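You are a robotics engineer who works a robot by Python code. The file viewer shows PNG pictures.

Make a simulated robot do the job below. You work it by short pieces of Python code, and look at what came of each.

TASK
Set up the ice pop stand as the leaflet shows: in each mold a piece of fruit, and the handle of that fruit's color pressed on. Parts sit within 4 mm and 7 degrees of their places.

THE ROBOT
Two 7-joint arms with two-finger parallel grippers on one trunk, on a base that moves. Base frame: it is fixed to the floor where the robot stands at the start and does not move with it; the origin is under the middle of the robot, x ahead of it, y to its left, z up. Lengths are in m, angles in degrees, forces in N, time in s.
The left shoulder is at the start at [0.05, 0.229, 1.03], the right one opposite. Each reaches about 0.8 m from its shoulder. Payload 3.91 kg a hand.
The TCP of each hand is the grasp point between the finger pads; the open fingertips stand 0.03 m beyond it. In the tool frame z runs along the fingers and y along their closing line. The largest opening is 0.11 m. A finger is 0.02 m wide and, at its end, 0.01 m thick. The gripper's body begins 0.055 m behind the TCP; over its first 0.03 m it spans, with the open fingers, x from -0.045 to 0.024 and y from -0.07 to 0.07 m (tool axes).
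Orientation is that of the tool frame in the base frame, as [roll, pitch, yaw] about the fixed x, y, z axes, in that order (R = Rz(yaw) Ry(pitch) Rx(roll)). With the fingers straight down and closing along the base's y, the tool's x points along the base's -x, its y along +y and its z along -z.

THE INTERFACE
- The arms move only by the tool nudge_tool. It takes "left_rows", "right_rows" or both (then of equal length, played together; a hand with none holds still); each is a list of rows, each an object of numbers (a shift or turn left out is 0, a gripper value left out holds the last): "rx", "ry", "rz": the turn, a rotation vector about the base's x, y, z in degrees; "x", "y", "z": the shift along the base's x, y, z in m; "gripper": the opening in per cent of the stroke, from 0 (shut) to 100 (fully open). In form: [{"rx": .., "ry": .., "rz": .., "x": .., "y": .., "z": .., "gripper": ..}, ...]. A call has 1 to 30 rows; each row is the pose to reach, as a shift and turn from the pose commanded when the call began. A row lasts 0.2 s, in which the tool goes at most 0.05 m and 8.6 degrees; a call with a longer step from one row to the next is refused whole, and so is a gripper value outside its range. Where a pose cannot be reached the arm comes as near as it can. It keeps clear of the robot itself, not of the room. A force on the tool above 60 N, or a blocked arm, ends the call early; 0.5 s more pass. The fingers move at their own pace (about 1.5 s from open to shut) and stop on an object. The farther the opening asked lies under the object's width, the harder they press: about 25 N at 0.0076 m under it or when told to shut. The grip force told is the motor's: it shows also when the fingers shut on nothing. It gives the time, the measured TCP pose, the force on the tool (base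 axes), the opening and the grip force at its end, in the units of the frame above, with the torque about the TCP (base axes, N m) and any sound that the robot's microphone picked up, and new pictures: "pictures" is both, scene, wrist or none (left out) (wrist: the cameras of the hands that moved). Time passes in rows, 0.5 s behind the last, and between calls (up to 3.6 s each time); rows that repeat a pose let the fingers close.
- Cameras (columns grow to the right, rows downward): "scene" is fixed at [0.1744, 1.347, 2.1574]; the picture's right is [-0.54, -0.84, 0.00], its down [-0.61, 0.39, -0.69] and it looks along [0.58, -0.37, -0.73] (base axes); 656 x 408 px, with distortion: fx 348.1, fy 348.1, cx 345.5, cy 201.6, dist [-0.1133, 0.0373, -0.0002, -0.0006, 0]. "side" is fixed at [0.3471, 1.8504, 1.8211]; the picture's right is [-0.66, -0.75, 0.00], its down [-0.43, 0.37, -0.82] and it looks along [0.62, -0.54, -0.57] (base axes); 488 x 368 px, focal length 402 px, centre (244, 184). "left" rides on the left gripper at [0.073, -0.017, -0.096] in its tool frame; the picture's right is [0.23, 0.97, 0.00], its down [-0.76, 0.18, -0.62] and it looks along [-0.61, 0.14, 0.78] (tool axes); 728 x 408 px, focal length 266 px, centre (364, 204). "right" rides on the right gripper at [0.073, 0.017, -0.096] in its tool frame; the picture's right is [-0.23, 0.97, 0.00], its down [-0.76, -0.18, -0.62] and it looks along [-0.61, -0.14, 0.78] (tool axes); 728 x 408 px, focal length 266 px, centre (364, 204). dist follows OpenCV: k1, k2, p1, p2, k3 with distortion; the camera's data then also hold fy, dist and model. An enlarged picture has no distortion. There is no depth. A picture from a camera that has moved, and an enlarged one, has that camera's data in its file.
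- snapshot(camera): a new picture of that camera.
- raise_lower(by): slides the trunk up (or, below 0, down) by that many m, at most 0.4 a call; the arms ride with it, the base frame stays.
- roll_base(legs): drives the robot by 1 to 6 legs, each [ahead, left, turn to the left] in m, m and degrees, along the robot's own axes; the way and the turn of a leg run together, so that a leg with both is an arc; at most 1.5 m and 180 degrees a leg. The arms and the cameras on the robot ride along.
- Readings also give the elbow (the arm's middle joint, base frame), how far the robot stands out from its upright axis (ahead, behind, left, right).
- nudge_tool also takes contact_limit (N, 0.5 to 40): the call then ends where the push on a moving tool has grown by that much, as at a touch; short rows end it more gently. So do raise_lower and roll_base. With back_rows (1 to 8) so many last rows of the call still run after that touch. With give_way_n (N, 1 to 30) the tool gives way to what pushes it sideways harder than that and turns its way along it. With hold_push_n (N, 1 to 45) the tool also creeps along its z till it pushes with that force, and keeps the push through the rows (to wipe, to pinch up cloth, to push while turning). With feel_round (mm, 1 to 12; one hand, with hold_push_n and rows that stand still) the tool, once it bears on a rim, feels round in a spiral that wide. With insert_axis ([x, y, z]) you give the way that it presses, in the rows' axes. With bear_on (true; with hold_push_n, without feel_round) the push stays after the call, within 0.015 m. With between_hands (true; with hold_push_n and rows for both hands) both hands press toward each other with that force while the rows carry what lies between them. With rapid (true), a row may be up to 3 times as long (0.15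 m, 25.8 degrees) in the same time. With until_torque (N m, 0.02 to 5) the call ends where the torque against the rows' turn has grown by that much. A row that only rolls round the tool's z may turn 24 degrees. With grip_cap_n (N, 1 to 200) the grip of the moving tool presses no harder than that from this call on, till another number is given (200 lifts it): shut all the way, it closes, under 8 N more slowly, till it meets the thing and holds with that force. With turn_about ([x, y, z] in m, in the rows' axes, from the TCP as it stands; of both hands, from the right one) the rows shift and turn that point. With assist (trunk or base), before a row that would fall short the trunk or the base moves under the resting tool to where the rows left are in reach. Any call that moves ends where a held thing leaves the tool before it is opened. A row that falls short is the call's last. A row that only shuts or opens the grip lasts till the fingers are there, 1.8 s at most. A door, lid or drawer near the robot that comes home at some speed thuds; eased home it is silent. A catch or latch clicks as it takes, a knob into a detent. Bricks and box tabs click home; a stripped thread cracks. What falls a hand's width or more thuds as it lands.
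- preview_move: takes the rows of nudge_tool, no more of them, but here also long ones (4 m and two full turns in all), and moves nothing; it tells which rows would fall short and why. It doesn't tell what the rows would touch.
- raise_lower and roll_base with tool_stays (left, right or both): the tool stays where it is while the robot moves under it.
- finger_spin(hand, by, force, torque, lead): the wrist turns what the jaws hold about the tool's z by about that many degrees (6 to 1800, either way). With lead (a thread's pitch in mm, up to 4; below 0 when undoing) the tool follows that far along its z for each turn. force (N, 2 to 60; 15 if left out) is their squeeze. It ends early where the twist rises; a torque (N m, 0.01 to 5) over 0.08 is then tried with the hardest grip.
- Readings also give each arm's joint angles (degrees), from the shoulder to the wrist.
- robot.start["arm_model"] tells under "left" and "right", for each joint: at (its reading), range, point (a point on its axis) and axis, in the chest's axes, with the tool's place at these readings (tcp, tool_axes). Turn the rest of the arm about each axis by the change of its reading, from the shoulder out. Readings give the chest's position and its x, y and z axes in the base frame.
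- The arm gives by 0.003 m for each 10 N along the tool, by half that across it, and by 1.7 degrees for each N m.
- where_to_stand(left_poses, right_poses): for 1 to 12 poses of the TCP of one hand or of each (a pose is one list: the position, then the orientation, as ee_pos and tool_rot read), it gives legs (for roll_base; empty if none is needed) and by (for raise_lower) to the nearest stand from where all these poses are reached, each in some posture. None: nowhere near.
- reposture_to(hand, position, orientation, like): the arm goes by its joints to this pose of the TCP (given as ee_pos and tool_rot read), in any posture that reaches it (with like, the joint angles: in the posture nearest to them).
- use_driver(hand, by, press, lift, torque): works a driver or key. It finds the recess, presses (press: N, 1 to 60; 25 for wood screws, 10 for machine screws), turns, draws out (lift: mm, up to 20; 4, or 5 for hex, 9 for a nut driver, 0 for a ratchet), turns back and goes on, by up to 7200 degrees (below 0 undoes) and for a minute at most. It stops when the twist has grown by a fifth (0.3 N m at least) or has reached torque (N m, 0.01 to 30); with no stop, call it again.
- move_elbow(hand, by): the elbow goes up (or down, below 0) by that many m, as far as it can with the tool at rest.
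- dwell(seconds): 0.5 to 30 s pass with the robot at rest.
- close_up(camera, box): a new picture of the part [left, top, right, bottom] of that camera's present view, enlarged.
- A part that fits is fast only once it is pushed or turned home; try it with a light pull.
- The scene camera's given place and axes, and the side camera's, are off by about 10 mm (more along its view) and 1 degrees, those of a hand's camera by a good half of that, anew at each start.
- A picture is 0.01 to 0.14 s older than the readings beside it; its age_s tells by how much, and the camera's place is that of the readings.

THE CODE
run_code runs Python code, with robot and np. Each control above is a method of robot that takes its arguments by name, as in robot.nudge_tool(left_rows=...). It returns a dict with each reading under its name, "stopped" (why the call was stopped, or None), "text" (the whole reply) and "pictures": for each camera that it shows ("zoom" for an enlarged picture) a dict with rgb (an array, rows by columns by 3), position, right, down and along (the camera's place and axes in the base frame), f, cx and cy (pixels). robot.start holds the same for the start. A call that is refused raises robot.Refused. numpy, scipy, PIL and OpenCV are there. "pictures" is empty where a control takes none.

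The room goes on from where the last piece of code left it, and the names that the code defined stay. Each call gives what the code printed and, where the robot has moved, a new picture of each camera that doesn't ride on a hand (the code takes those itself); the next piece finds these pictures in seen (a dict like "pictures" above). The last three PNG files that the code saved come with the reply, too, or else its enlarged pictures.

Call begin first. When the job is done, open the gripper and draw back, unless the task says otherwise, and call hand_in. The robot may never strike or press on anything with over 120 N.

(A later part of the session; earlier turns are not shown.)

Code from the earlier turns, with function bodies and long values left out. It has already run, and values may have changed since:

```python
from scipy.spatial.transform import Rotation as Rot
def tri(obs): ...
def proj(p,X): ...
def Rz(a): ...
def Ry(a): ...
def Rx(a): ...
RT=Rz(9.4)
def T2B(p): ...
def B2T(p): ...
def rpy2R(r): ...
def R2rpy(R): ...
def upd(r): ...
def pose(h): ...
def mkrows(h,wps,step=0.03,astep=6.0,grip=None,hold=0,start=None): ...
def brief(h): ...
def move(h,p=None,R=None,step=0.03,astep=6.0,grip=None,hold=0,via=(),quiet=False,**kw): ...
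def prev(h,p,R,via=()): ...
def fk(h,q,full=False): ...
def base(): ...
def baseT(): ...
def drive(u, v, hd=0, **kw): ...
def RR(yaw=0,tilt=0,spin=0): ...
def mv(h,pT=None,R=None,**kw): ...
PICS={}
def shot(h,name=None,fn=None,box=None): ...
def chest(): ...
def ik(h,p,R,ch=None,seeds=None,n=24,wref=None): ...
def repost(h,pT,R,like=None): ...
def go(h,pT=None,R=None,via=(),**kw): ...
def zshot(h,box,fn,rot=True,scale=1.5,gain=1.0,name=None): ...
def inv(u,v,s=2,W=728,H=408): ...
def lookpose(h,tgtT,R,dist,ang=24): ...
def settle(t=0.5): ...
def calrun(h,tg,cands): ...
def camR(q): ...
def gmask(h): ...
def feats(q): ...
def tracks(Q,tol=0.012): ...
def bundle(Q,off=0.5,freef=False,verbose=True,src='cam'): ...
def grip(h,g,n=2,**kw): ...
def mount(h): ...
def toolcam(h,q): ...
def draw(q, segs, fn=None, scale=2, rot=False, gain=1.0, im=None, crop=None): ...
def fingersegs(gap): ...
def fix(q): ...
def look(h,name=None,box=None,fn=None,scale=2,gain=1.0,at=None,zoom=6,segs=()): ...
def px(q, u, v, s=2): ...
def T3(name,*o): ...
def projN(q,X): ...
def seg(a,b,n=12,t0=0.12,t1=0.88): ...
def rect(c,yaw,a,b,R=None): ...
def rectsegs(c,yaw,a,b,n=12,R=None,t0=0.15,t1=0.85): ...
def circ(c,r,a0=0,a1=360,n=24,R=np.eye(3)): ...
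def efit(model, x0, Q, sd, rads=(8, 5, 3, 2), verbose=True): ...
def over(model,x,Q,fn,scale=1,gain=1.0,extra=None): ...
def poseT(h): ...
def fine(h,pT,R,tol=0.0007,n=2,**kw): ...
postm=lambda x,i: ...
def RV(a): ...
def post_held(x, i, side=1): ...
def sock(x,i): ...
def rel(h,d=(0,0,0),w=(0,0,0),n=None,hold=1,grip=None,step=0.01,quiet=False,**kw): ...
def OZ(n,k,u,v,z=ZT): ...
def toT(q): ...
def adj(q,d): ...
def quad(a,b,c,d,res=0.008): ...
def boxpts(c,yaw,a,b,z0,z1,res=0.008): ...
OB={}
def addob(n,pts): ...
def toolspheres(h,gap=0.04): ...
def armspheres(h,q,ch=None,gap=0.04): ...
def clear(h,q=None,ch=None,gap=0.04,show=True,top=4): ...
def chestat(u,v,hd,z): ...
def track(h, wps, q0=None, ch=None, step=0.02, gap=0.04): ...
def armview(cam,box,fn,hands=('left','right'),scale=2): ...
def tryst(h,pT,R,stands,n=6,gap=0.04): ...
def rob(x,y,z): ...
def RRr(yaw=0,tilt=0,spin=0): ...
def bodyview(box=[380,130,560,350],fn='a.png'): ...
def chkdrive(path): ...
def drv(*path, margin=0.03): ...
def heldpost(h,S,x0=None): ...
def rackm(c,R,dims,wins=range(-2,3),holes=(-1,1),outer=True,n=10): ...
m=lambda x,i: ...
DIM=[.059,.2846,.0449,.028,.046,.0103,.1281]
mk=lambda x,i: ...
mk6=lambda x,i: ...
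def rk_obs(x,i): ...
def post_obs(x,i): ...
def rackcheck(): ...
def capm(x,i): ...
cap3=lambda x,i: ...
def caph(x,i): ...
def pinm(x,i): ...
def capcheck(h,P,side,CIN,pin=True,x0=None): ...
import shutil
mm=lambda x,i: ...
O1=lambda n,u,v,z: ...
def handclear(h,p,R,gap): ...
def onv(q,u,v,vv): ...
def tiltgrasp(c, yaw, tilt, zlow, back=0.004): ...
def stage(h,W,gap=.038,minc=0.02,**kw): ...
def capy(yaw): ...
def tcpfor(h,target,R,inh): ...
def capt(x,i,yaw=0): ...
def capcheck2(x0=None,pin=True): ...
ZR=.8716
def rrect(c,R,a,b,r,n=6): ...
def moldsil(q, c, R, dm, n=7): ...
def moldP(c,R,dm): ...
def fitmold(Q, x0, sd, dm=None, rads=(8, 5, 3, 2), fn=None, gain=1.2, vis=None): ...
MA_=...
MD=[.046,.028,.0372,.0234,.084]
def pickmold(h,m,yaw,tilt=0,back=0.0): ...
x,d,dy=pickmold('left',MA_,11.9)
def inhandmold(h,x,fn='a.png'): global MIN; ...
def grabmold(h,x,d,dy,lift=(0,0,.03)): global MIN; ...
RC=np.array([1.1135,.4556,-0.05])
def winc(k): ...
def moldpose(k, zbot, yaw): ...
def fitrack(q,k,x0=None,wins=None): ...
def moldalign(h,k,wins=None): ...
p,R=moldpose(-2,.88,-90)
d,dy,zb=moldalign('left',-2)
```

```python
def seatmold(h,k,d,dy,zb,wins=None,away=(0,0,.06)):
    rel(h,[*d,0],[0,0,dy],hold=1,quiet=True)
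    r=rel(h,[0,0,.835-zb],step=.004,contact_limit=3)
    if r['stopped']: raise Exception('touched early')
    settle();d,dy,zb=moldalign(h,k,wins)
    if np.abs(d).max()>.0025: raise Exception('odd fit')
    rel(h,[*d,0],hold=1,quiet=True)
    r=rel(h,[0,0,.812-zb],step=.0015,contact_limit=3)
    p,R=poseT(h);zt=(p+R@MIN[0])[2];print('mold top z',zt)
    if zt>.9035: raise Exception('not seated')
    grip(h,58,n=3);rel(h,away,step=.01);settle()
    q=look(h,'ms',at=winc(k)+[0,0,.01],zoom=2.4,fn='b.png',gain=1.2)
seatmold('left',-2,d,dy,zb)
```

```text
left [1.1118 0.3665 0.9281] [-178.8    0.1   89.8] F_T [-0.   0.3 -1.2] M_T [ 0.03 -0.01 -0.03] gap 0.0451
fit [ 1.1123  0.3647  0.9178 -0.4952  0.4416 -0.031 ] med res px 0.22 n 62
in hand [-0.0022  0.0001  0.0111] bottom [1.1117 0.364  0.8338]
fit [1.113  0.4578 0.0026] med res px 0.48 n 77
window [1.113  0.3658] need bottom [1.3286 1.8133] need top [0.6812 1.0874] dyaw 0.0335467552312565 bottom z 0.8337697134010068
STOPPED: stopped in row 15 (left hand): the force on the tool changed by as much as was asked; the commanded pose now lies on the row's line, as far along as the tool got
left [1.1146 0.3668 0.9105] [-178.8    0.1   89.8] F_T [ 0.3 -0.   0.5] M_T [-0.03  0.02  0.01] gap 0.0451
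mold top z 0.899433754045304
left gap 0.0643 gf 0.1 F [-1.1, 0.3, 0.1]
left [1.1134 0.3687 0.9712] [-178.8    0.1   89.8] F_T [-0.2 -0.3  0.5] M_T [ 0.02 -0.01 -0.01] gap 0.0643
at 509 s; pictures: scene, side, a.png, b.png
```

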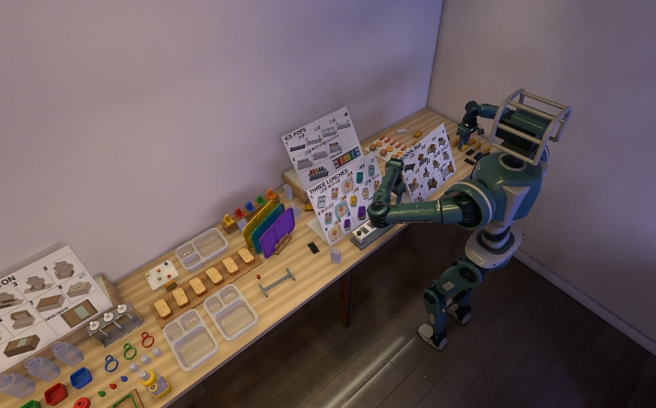

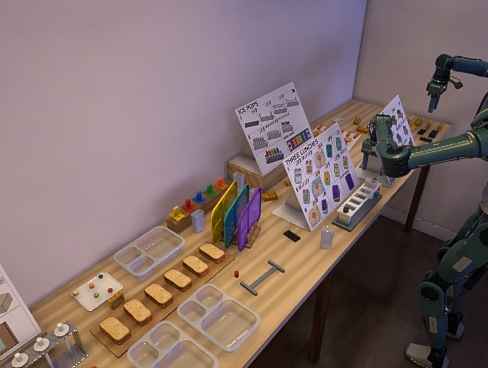

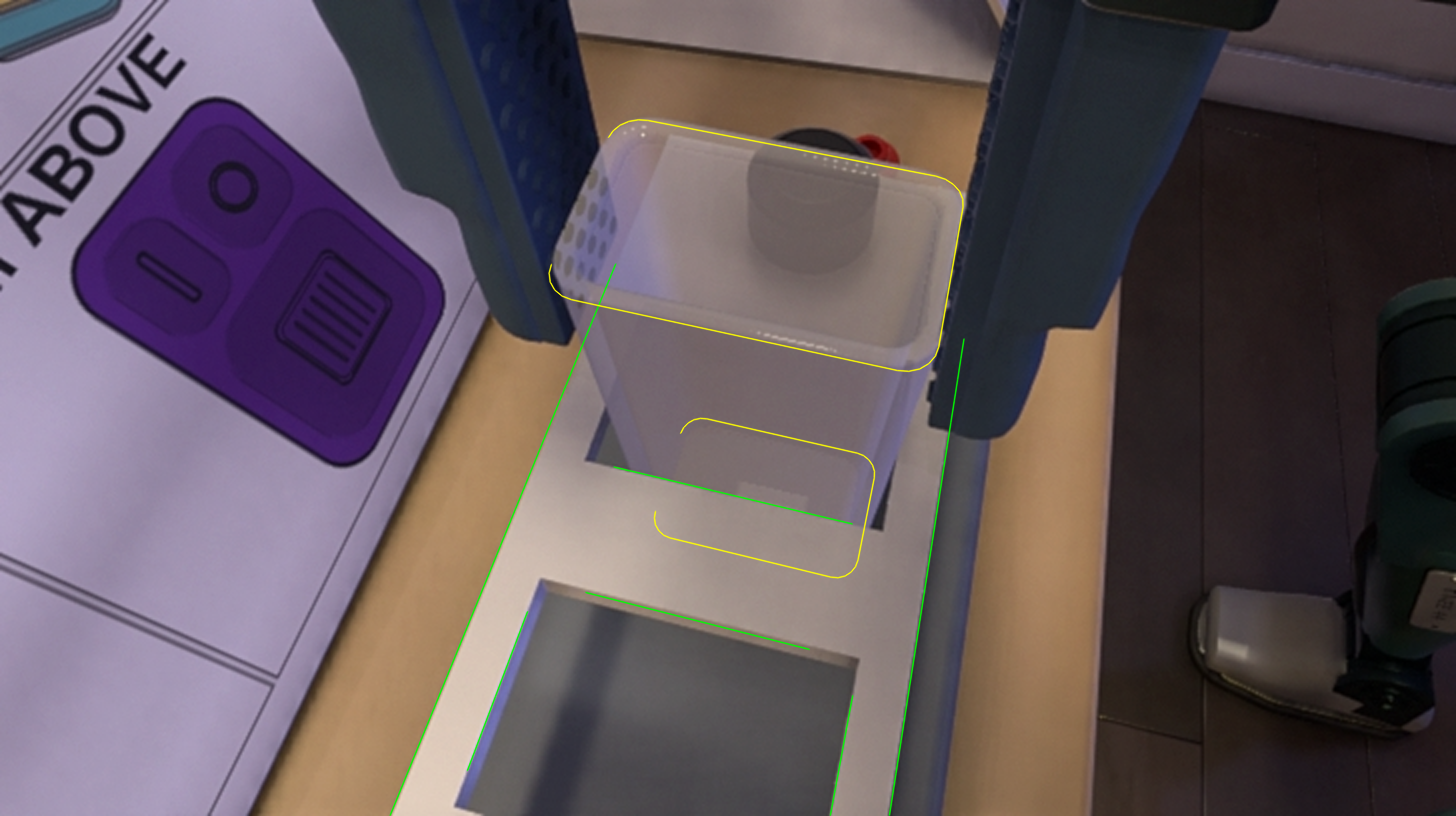

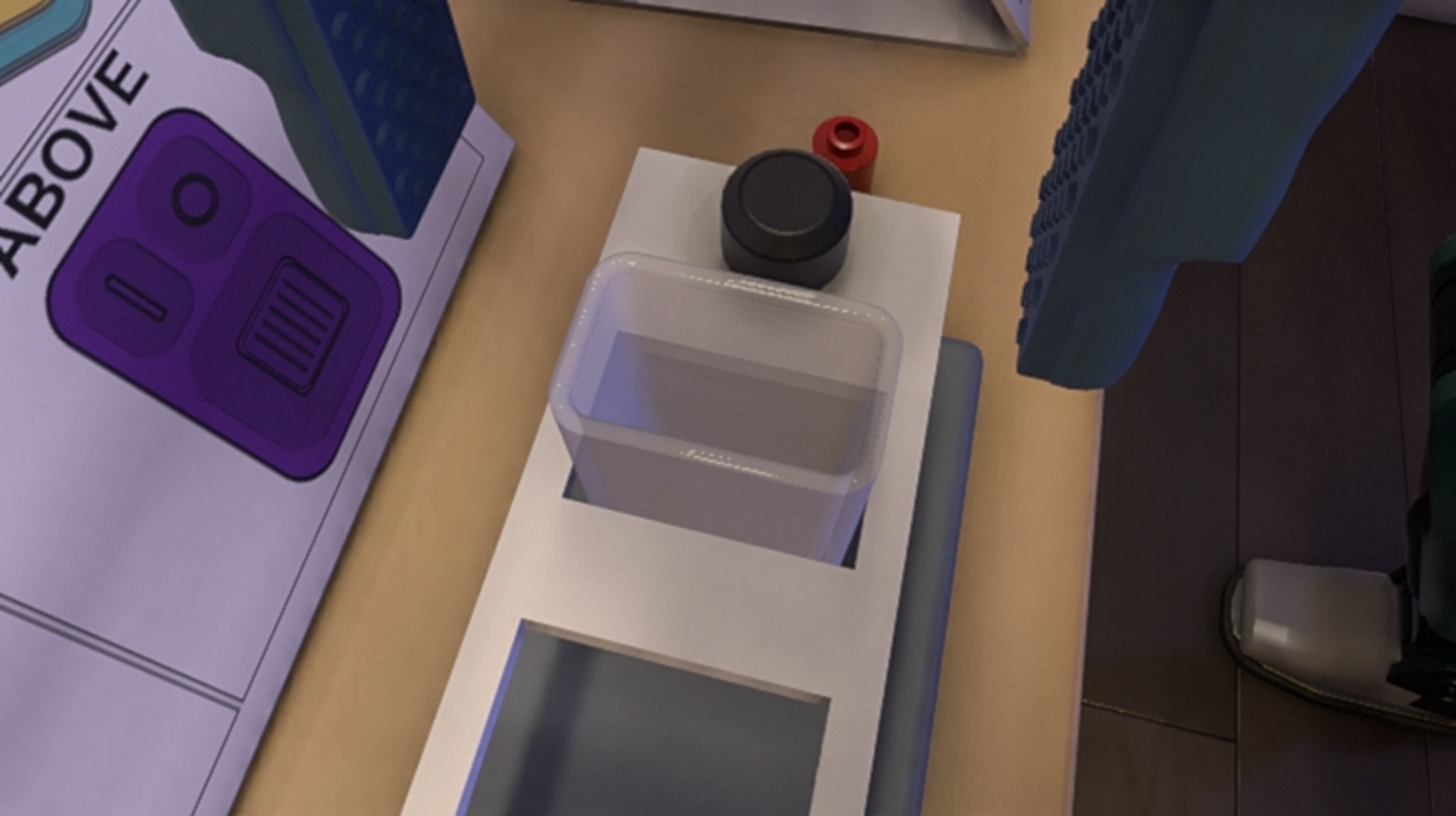

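```python
RC=np.array([1.1132,.4568,0.])
addob('stand',np.vstack([boxpts((1.113,.456),0,.08,.29,.8,.872),boxpts((1.113,.456),0,.046,.28,.8,.902)]))
cs=[OZ('',*a,.885) for a in[('k2',868,615),('k2',920,594),('k2',972,697),('k2',916,722)]]
c=np.mean(cs,0);d=(cs[0]+cs[1]-cs[2]-cs[3])/2;print(c,np.linalg.norm(d))
MB_=fitmold([PICS['mBa']],[*c,0,0,np.degrees(np.arctan2(d[1],d[0]))],[.003,.003,.0005,.01,.01,3],MD,fn='a.png',rads=(14,8,4,2))
```

```text
[1.1185 0.7547 0.885 ]
 [1.1339 0.7319 0.885 ]
 [1.0954 0.7102 0.885 ]
 [1.0806 0.7326 0.885 ]
[1.1071 0.7324 0.885 ] 0.044006371453033884
fit [ 1.1068  0.7328  0.8849  0.0096  0.4249 28.6495] med res px 0.25 n 89
at 509 s; pictures: a.png
```

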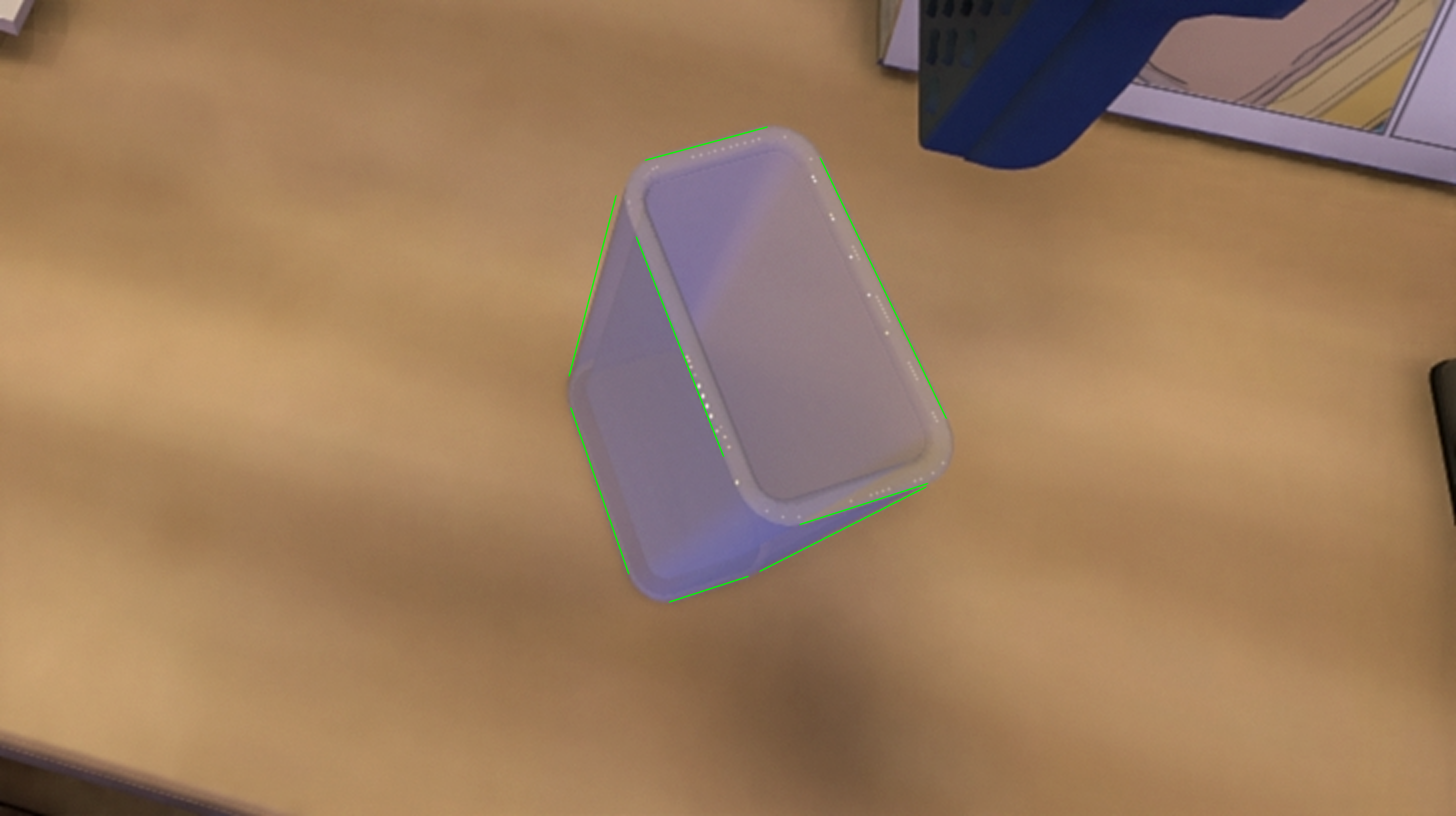

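```python
del OB['moldB']
go('left',[1.09,0.45,1.04],RR(-80,0),quiet=True)
drv((0.68,0.33,0))
go('left',[1.10,0.73,1.02],RR(-61.4,0),quiet=True)
x,d,dy=pickmold('left',MB_,-61.4);shutil.copy('a.png','c.png')
assert np.abs(d[:2]).max()<.005 and abs(dy)<2
y,q=grabmold('left',x,d,dy);shutil.copy('a.png','b.png')
rel('left',[0,0,.115],step=.02,quiet=True)
p,R=moldpose(-1,.935,-90);go('left',p,R,step=.025,quiet=True)
p,R=moldpose(-1,.88,-90);go('left',p,R,step=.008,hold=2);settle();clear('left',gap=.046)
d,dy,zb=moldalign('left',-1)
```

```text
drive worst (0.107, 'stand', 'finger', 'left')
baseT (array([0.6772, 0.3215]), -0.09999999999999964) stands [0.467, 0.295, 0.547, 0.577] chest z 1.2563
left T [1.1081 0.7332 0.9471] rpyT [179.8  -0.2 118.8] F [-0.6, -0.3, 0.5] gap 0.0683 gf 0.1 q [61.2, 71.5, -75.9, 96.8, 79.2, -77.9, -35.4] elbT [0.8351 0.8413 1.207 ]
   err mm 1.4 deg 0.3
left clear [(0.101, 'lunch', 'finger'), (0.111, 'stand', 'finger'), (0.337, 'ice', 'hand'), (0.449, 'bus', 'hand')]
fit [ 1.1073  0.7327  0.885   0.0258  0.4284 28.3891] med res px 0.33 n 79
dyaw -0.21088133705720224 shift [-0.0008 -0.0002 -0.0508]
left [1.1068 0.7333 0.8976] [179.8  -0.2 118.9] F_T [-0.8  0.1  0.3] M_T [ 0.01  0.01 -0.03] gap 0.0683
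left gap 0.0452 gf 12.1 F [-0.3, -0.2, -0.4]
left [1.1056 0.7345 0.9273] [179.8  -0.1 118.9] F_T [-1.1 -0.  -0.9] M_T [ 0.02 -0.04  0.04] gap 0.0452
fit [ 1.1064  0.7339  0.9151  0.3417  0.179  28.5638] med res px 0.26 n 79
in hand [-0.001   0.0001  0.0118] bottom [1.1061 0.7344 0.8311]
left T [1.1146 0.4091 1.0319] rpyT [179.8   0.1  90.1] F [-0.3, -0.7, 0.0] gap 0.0452 gf 12.4 q [74.7, 29.3, -77.5, 102.9, 77.9, -97.4, -18.2] elbT [1.0019 0.6899 1.1872]
   err mm 3.4 deg 0.3
left T [1.114  0.413  0.9752] rpyT [179.8   0.2  90.1] F [-0.2, -0.3, -1.3] gap 0.0452 gf 11.5 q [69.2, 29.8, -80.6, 101.4, 72.1, -92.0, -19.8] elbT [0.9928 0.6894 1.1604]
   err mm 1.6 deg 0.3
left clear [(0.042, 'stand', 'finger'), (0.102, 'lunch', 'finger'), (0.142, 'bus', 'hand'), (0.335, 'ice', 'hand')]
fit [ 1.1134  0.4121  0.965   0.1604  0.7403 -0.0678] med res px 0.28 n 76
in hand [-0.0009  0.0001  0.0113] bottom [1.1123 0.4123 0.881 ]
fit [1.1141 0.4567 0.0227] med res px 0.13 n 100
window [1.1141 0.4107] need bottom [ 1.8117 -1.6561] need top [ 0.7264 -1.421 ] dyaw 0.09046296164358125 bottom z 0.8810120996640133
at 529 s; pictures: scene, side, c.png, b.png, a.png
```

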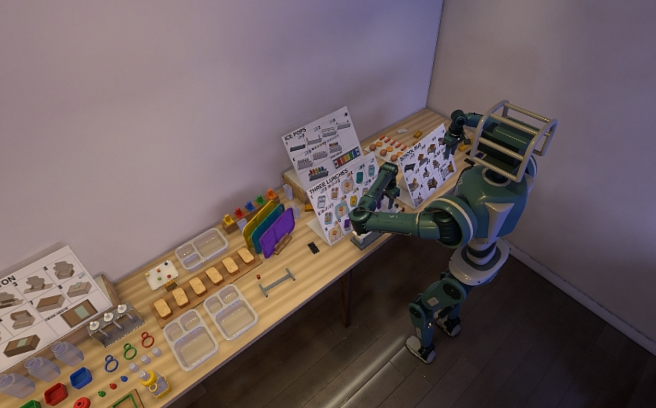

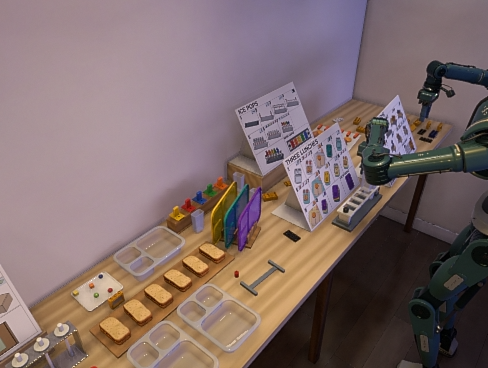

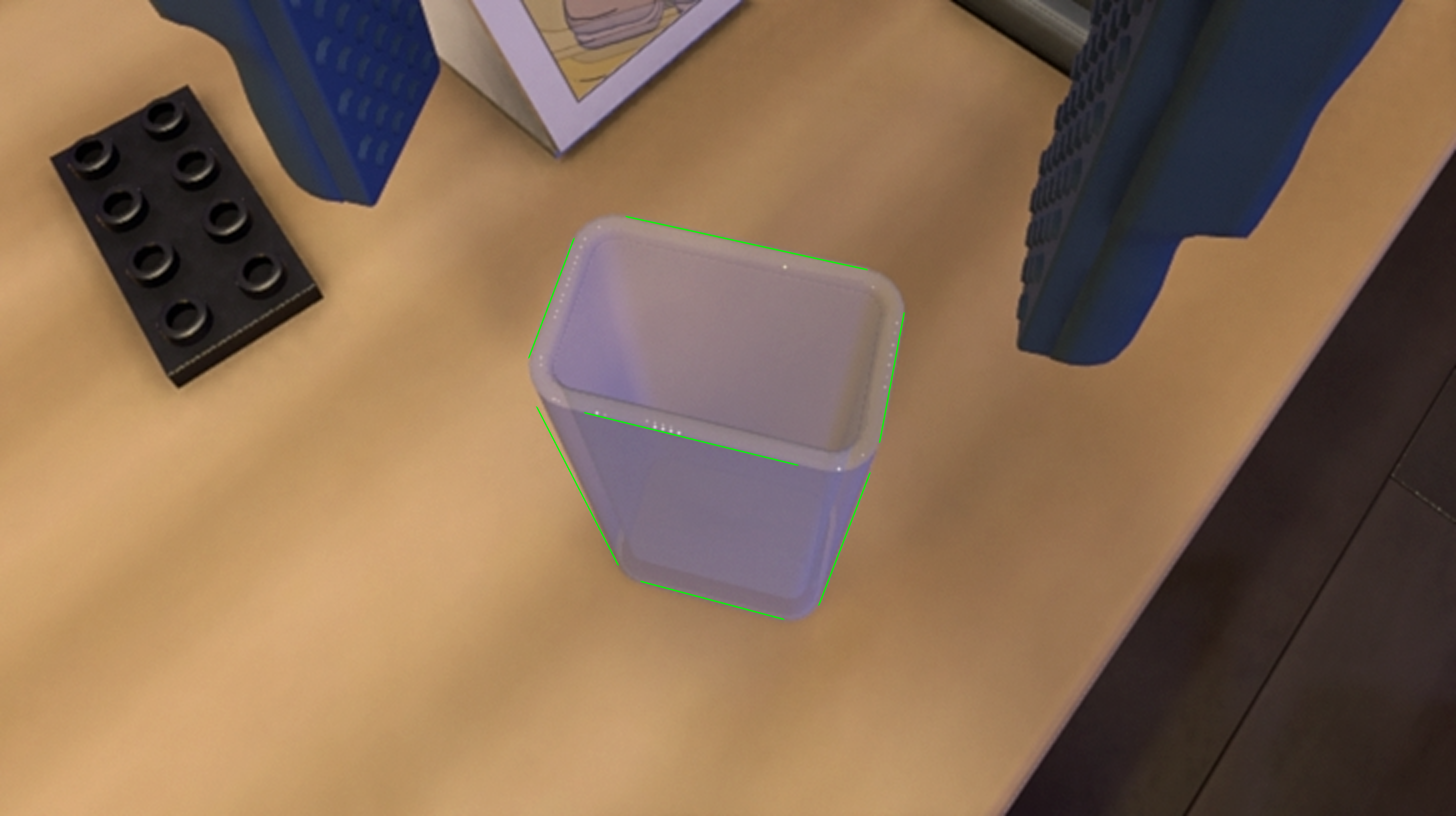

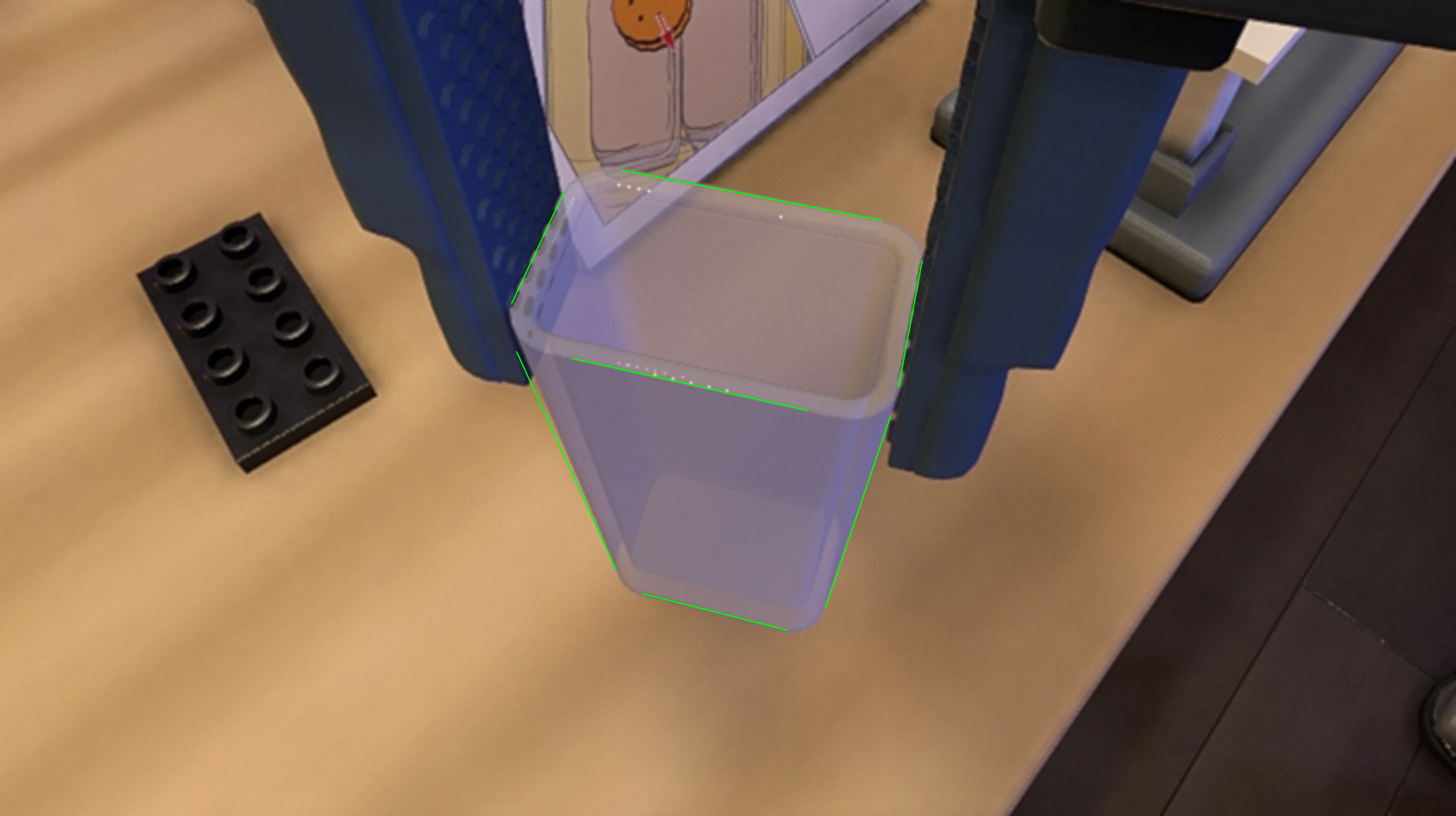

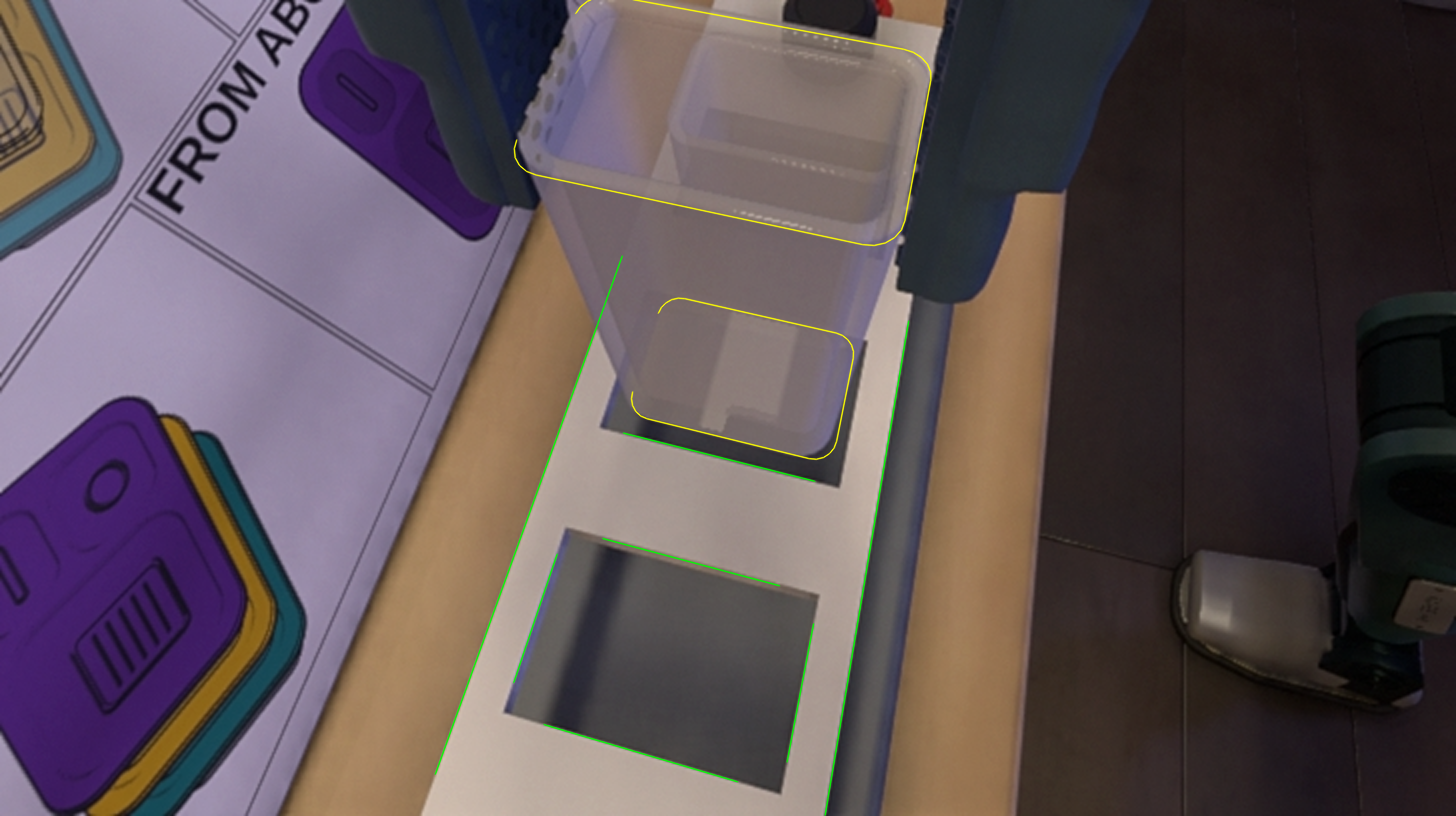

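```python
def fitrack(q,k,x0=None,wins=None):
    x0=RC if x0 is None else x0
    def rm(x,i):
        c=np.array([x[0],x[1],ZR]);R=Rz(x[2]);W=lambda a,b:c+R@np.array([a,b,0]);v=k*.046;o=[]
        for s in(-1,1): o.append(seg(W(s*.0295,v),W(s*.0295,min(v+.07,.14)),25,0,1))
        o+=[seg(W(-.02245,v+.014),W(.02245,v+.014),16,.1,.9)]
        if k<2:o+=[seg(W(-.02245,v+.06),W(.02245,v+.06),16,.1,.9)]
        else:o+=[seg(W(-.0295,.1423),W(.0295,.1423),16,.05,.95)]
        return o
    x=efit(rm,x0,[q],[.002,.002,.2],rads=(8,5,3,2));return x,rm(x,0)
d,dy,zb=moldalign('left',-1)
seatmold('left',-1,d,dy,zb)
```

```text
fit [ 1.1134  0.4121  0.965   0.1678  0.7194 -0.0476] med res px 0.33 n 75
in hand [-0.0009  0.0001  0.0113] bottom [1.1124 0.4123 0.881 ]
fit [1.1141 0.4567 0.0347] med res px 0.19 n 78
window [1.1142 0.4107] need bottom [ 1.7941 -1.5973] need top [ 0.7395 -1.3514] dyaw 0.08230839307555016 bottom z 0.8809810500280952
left [1.1154 0.4132 0.9302] [179.8   0.3  90.3] F_T [ 0.1  0.6 -0.7] M_T [ 0.01 -0.    0.01] gap 0.0452
fit [ 1.1149  0.4117  0.9187 -0.7694 -0.0138  0.2684] med res px 0.24 n 64
in hand [-0.0012  0.0001  0.012 ] bottom [1.115  0.4105 0.8347]
fit [1.114  0.4583 0.0767] med res px 0.24 n 56
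window [1.114  0.4123] need bottom [-0.9213  1.7577] need top [-0.9011  0.6298] dyaw -0.19173130178330666 bottom z 0.834687065831827
STOPPED: stopped in row 15 (left hand): the force on the tool changed by as much as was asked; the commanded pose now lies on the row's line, as far along as the tool got
left [1.113  0.4132 0.9119] [179.8   0.3  90.3] F_T [-1.  -0.7  1.2] M_T [-0.01 -0.01 -0.02] gap 0.0452
mold top z 0.8999519902274655
left gap 0.0642 gf 0.1 F [-0.1, 0.7, 0.4]
left [1.1117 0.4119 0.9714] [179.9   0.2  90.7] F_T [ 0.3 -0.1  1.1] M_T [0.   0.   0.01] gap 0.0642
at 540 s; pictures: scene, side, a.png, b.png
```

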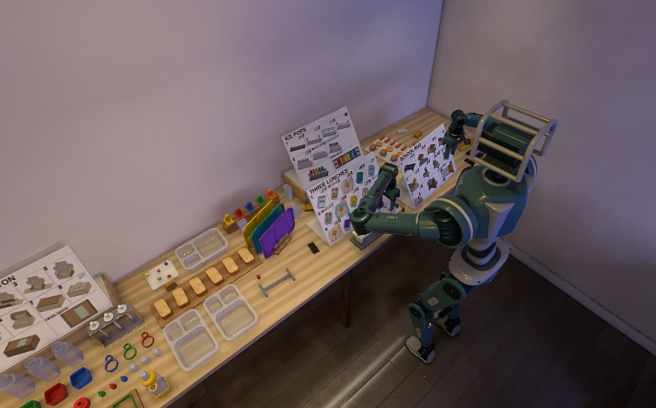

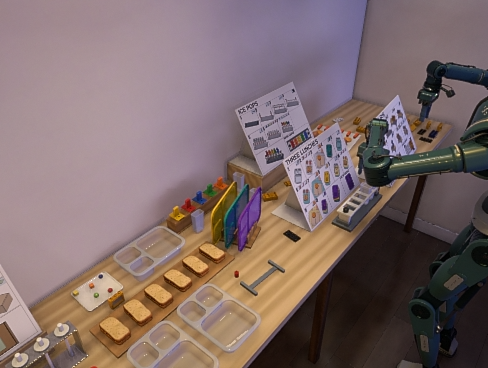

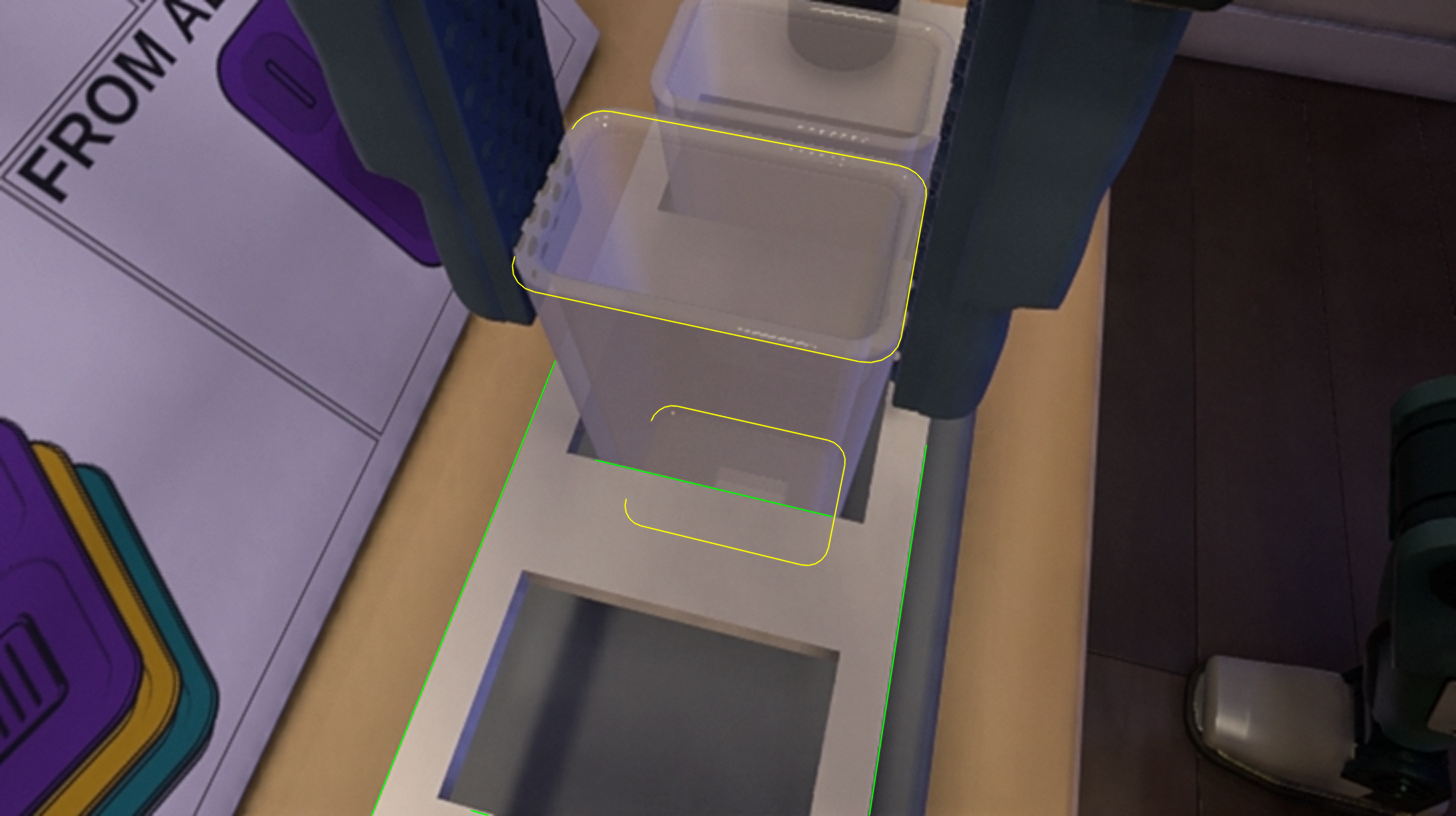

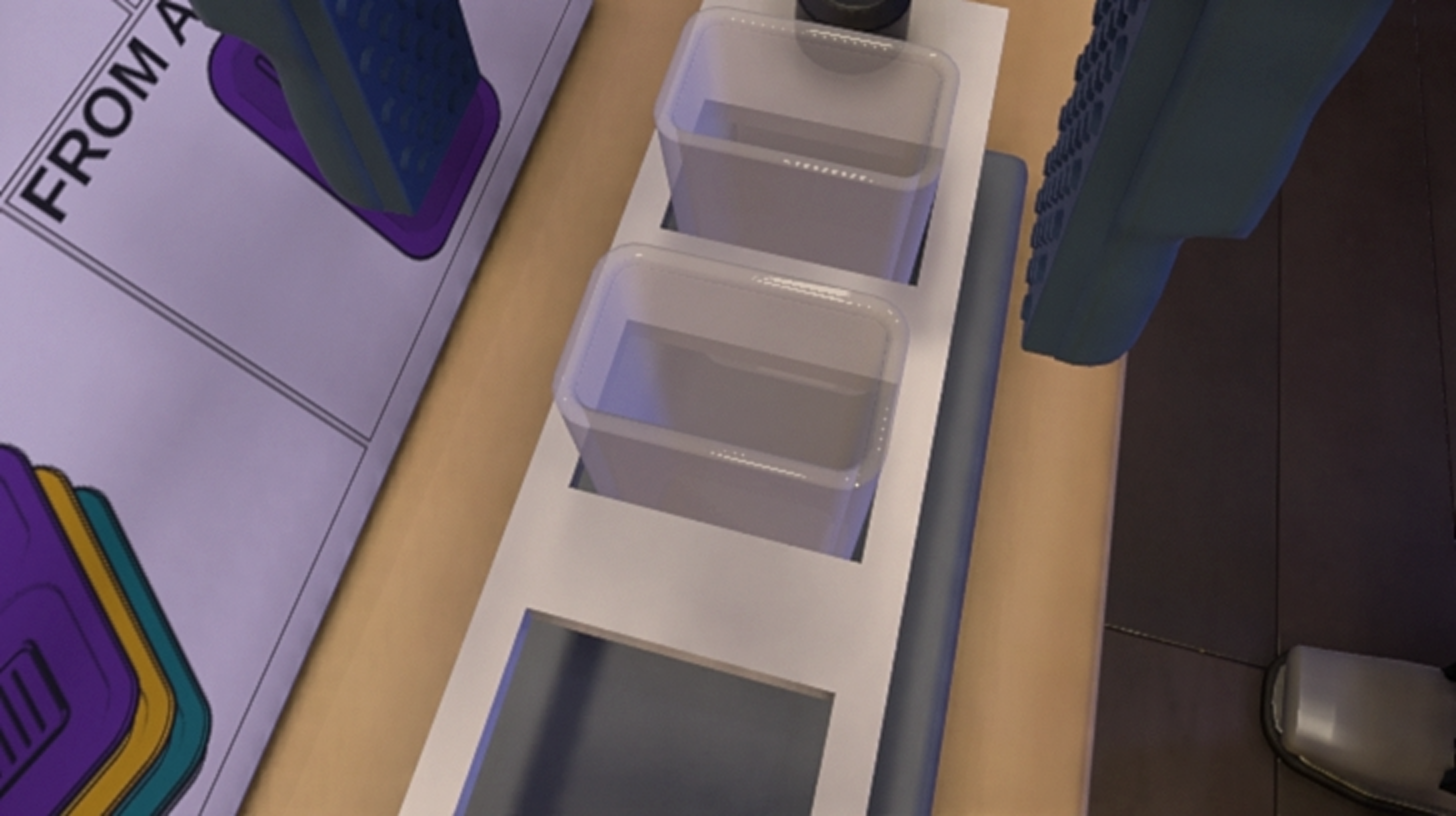

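```python
go('left',[1.06,0.58,1.15],RR(0,5),quiet=True)
drv((0.77,0.72,0))
go('left',[1.33,0.78,1.2],RR(0,3),grip=100);settle();clear('left',gap=.11);look('left','v1',fn='a.png',gain=1.2)
go('left',[1.36,1.0,1.17],RR(0,3));settle();look('left','v2',fn='b.png',gain=1.2)
go('left',[1.33,1.17,1.12],RR(-30,5));settle();look('left','v3',fn='c.png',gain=1.2);
```

```text
drive worst (0.087, 'bus', 'finger', 'right')
baseT (array([0.7711, 0.7167]), -0.3000000000000007) stands [0.428, 0.295, 0.563, 0.577] chest z 1.2565
left T [1.328  0.7811 1.1999] rpyT [179.7   2.8 179.9] F [-0.1, 0.0, -0.2] gap 0.11 gf 0.0 q [99.9, 13.5, -80.1, 64.0, 91.0, -103.7, 51.3] elbT [1.1233 0.9958 1.3137]
   err mm 2.3 deg 0.4
left clear [(0.101, 'lunch', 'finger'), (0.285, 'ice', 'finger'), (0.319, 'wallB', 'hand'), (0.349, 'stand', 'finger')]
left T [1.3622 0.9982 1.1689] rpyT [179.9   3.  179.8] F [0.1, -0.2, 1.0] gap 0.11 gf 0.0 q [96.1, 36.7, -80.7, 63.3, 87.1, -101.2, 26.7] elbT [1.0824 1.1131 1.2888]
   err mm 3.1 deg 0.2
left T [1.3285 1.1694 1.1202] rpyT [-179.5    5.   150.1] F [-0.1, -0.3, 0.1] gap 0.11 gf 0.0 q [91.0, 55.1, -80.0, 60.7, 87.7, -95.2, -24.1] elbT [1.0189 1.1867 1.2645]
   err mm 1.6 deg 0.5
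at 555 s; pictures: scene, side, a.png, b.png, c.png
```

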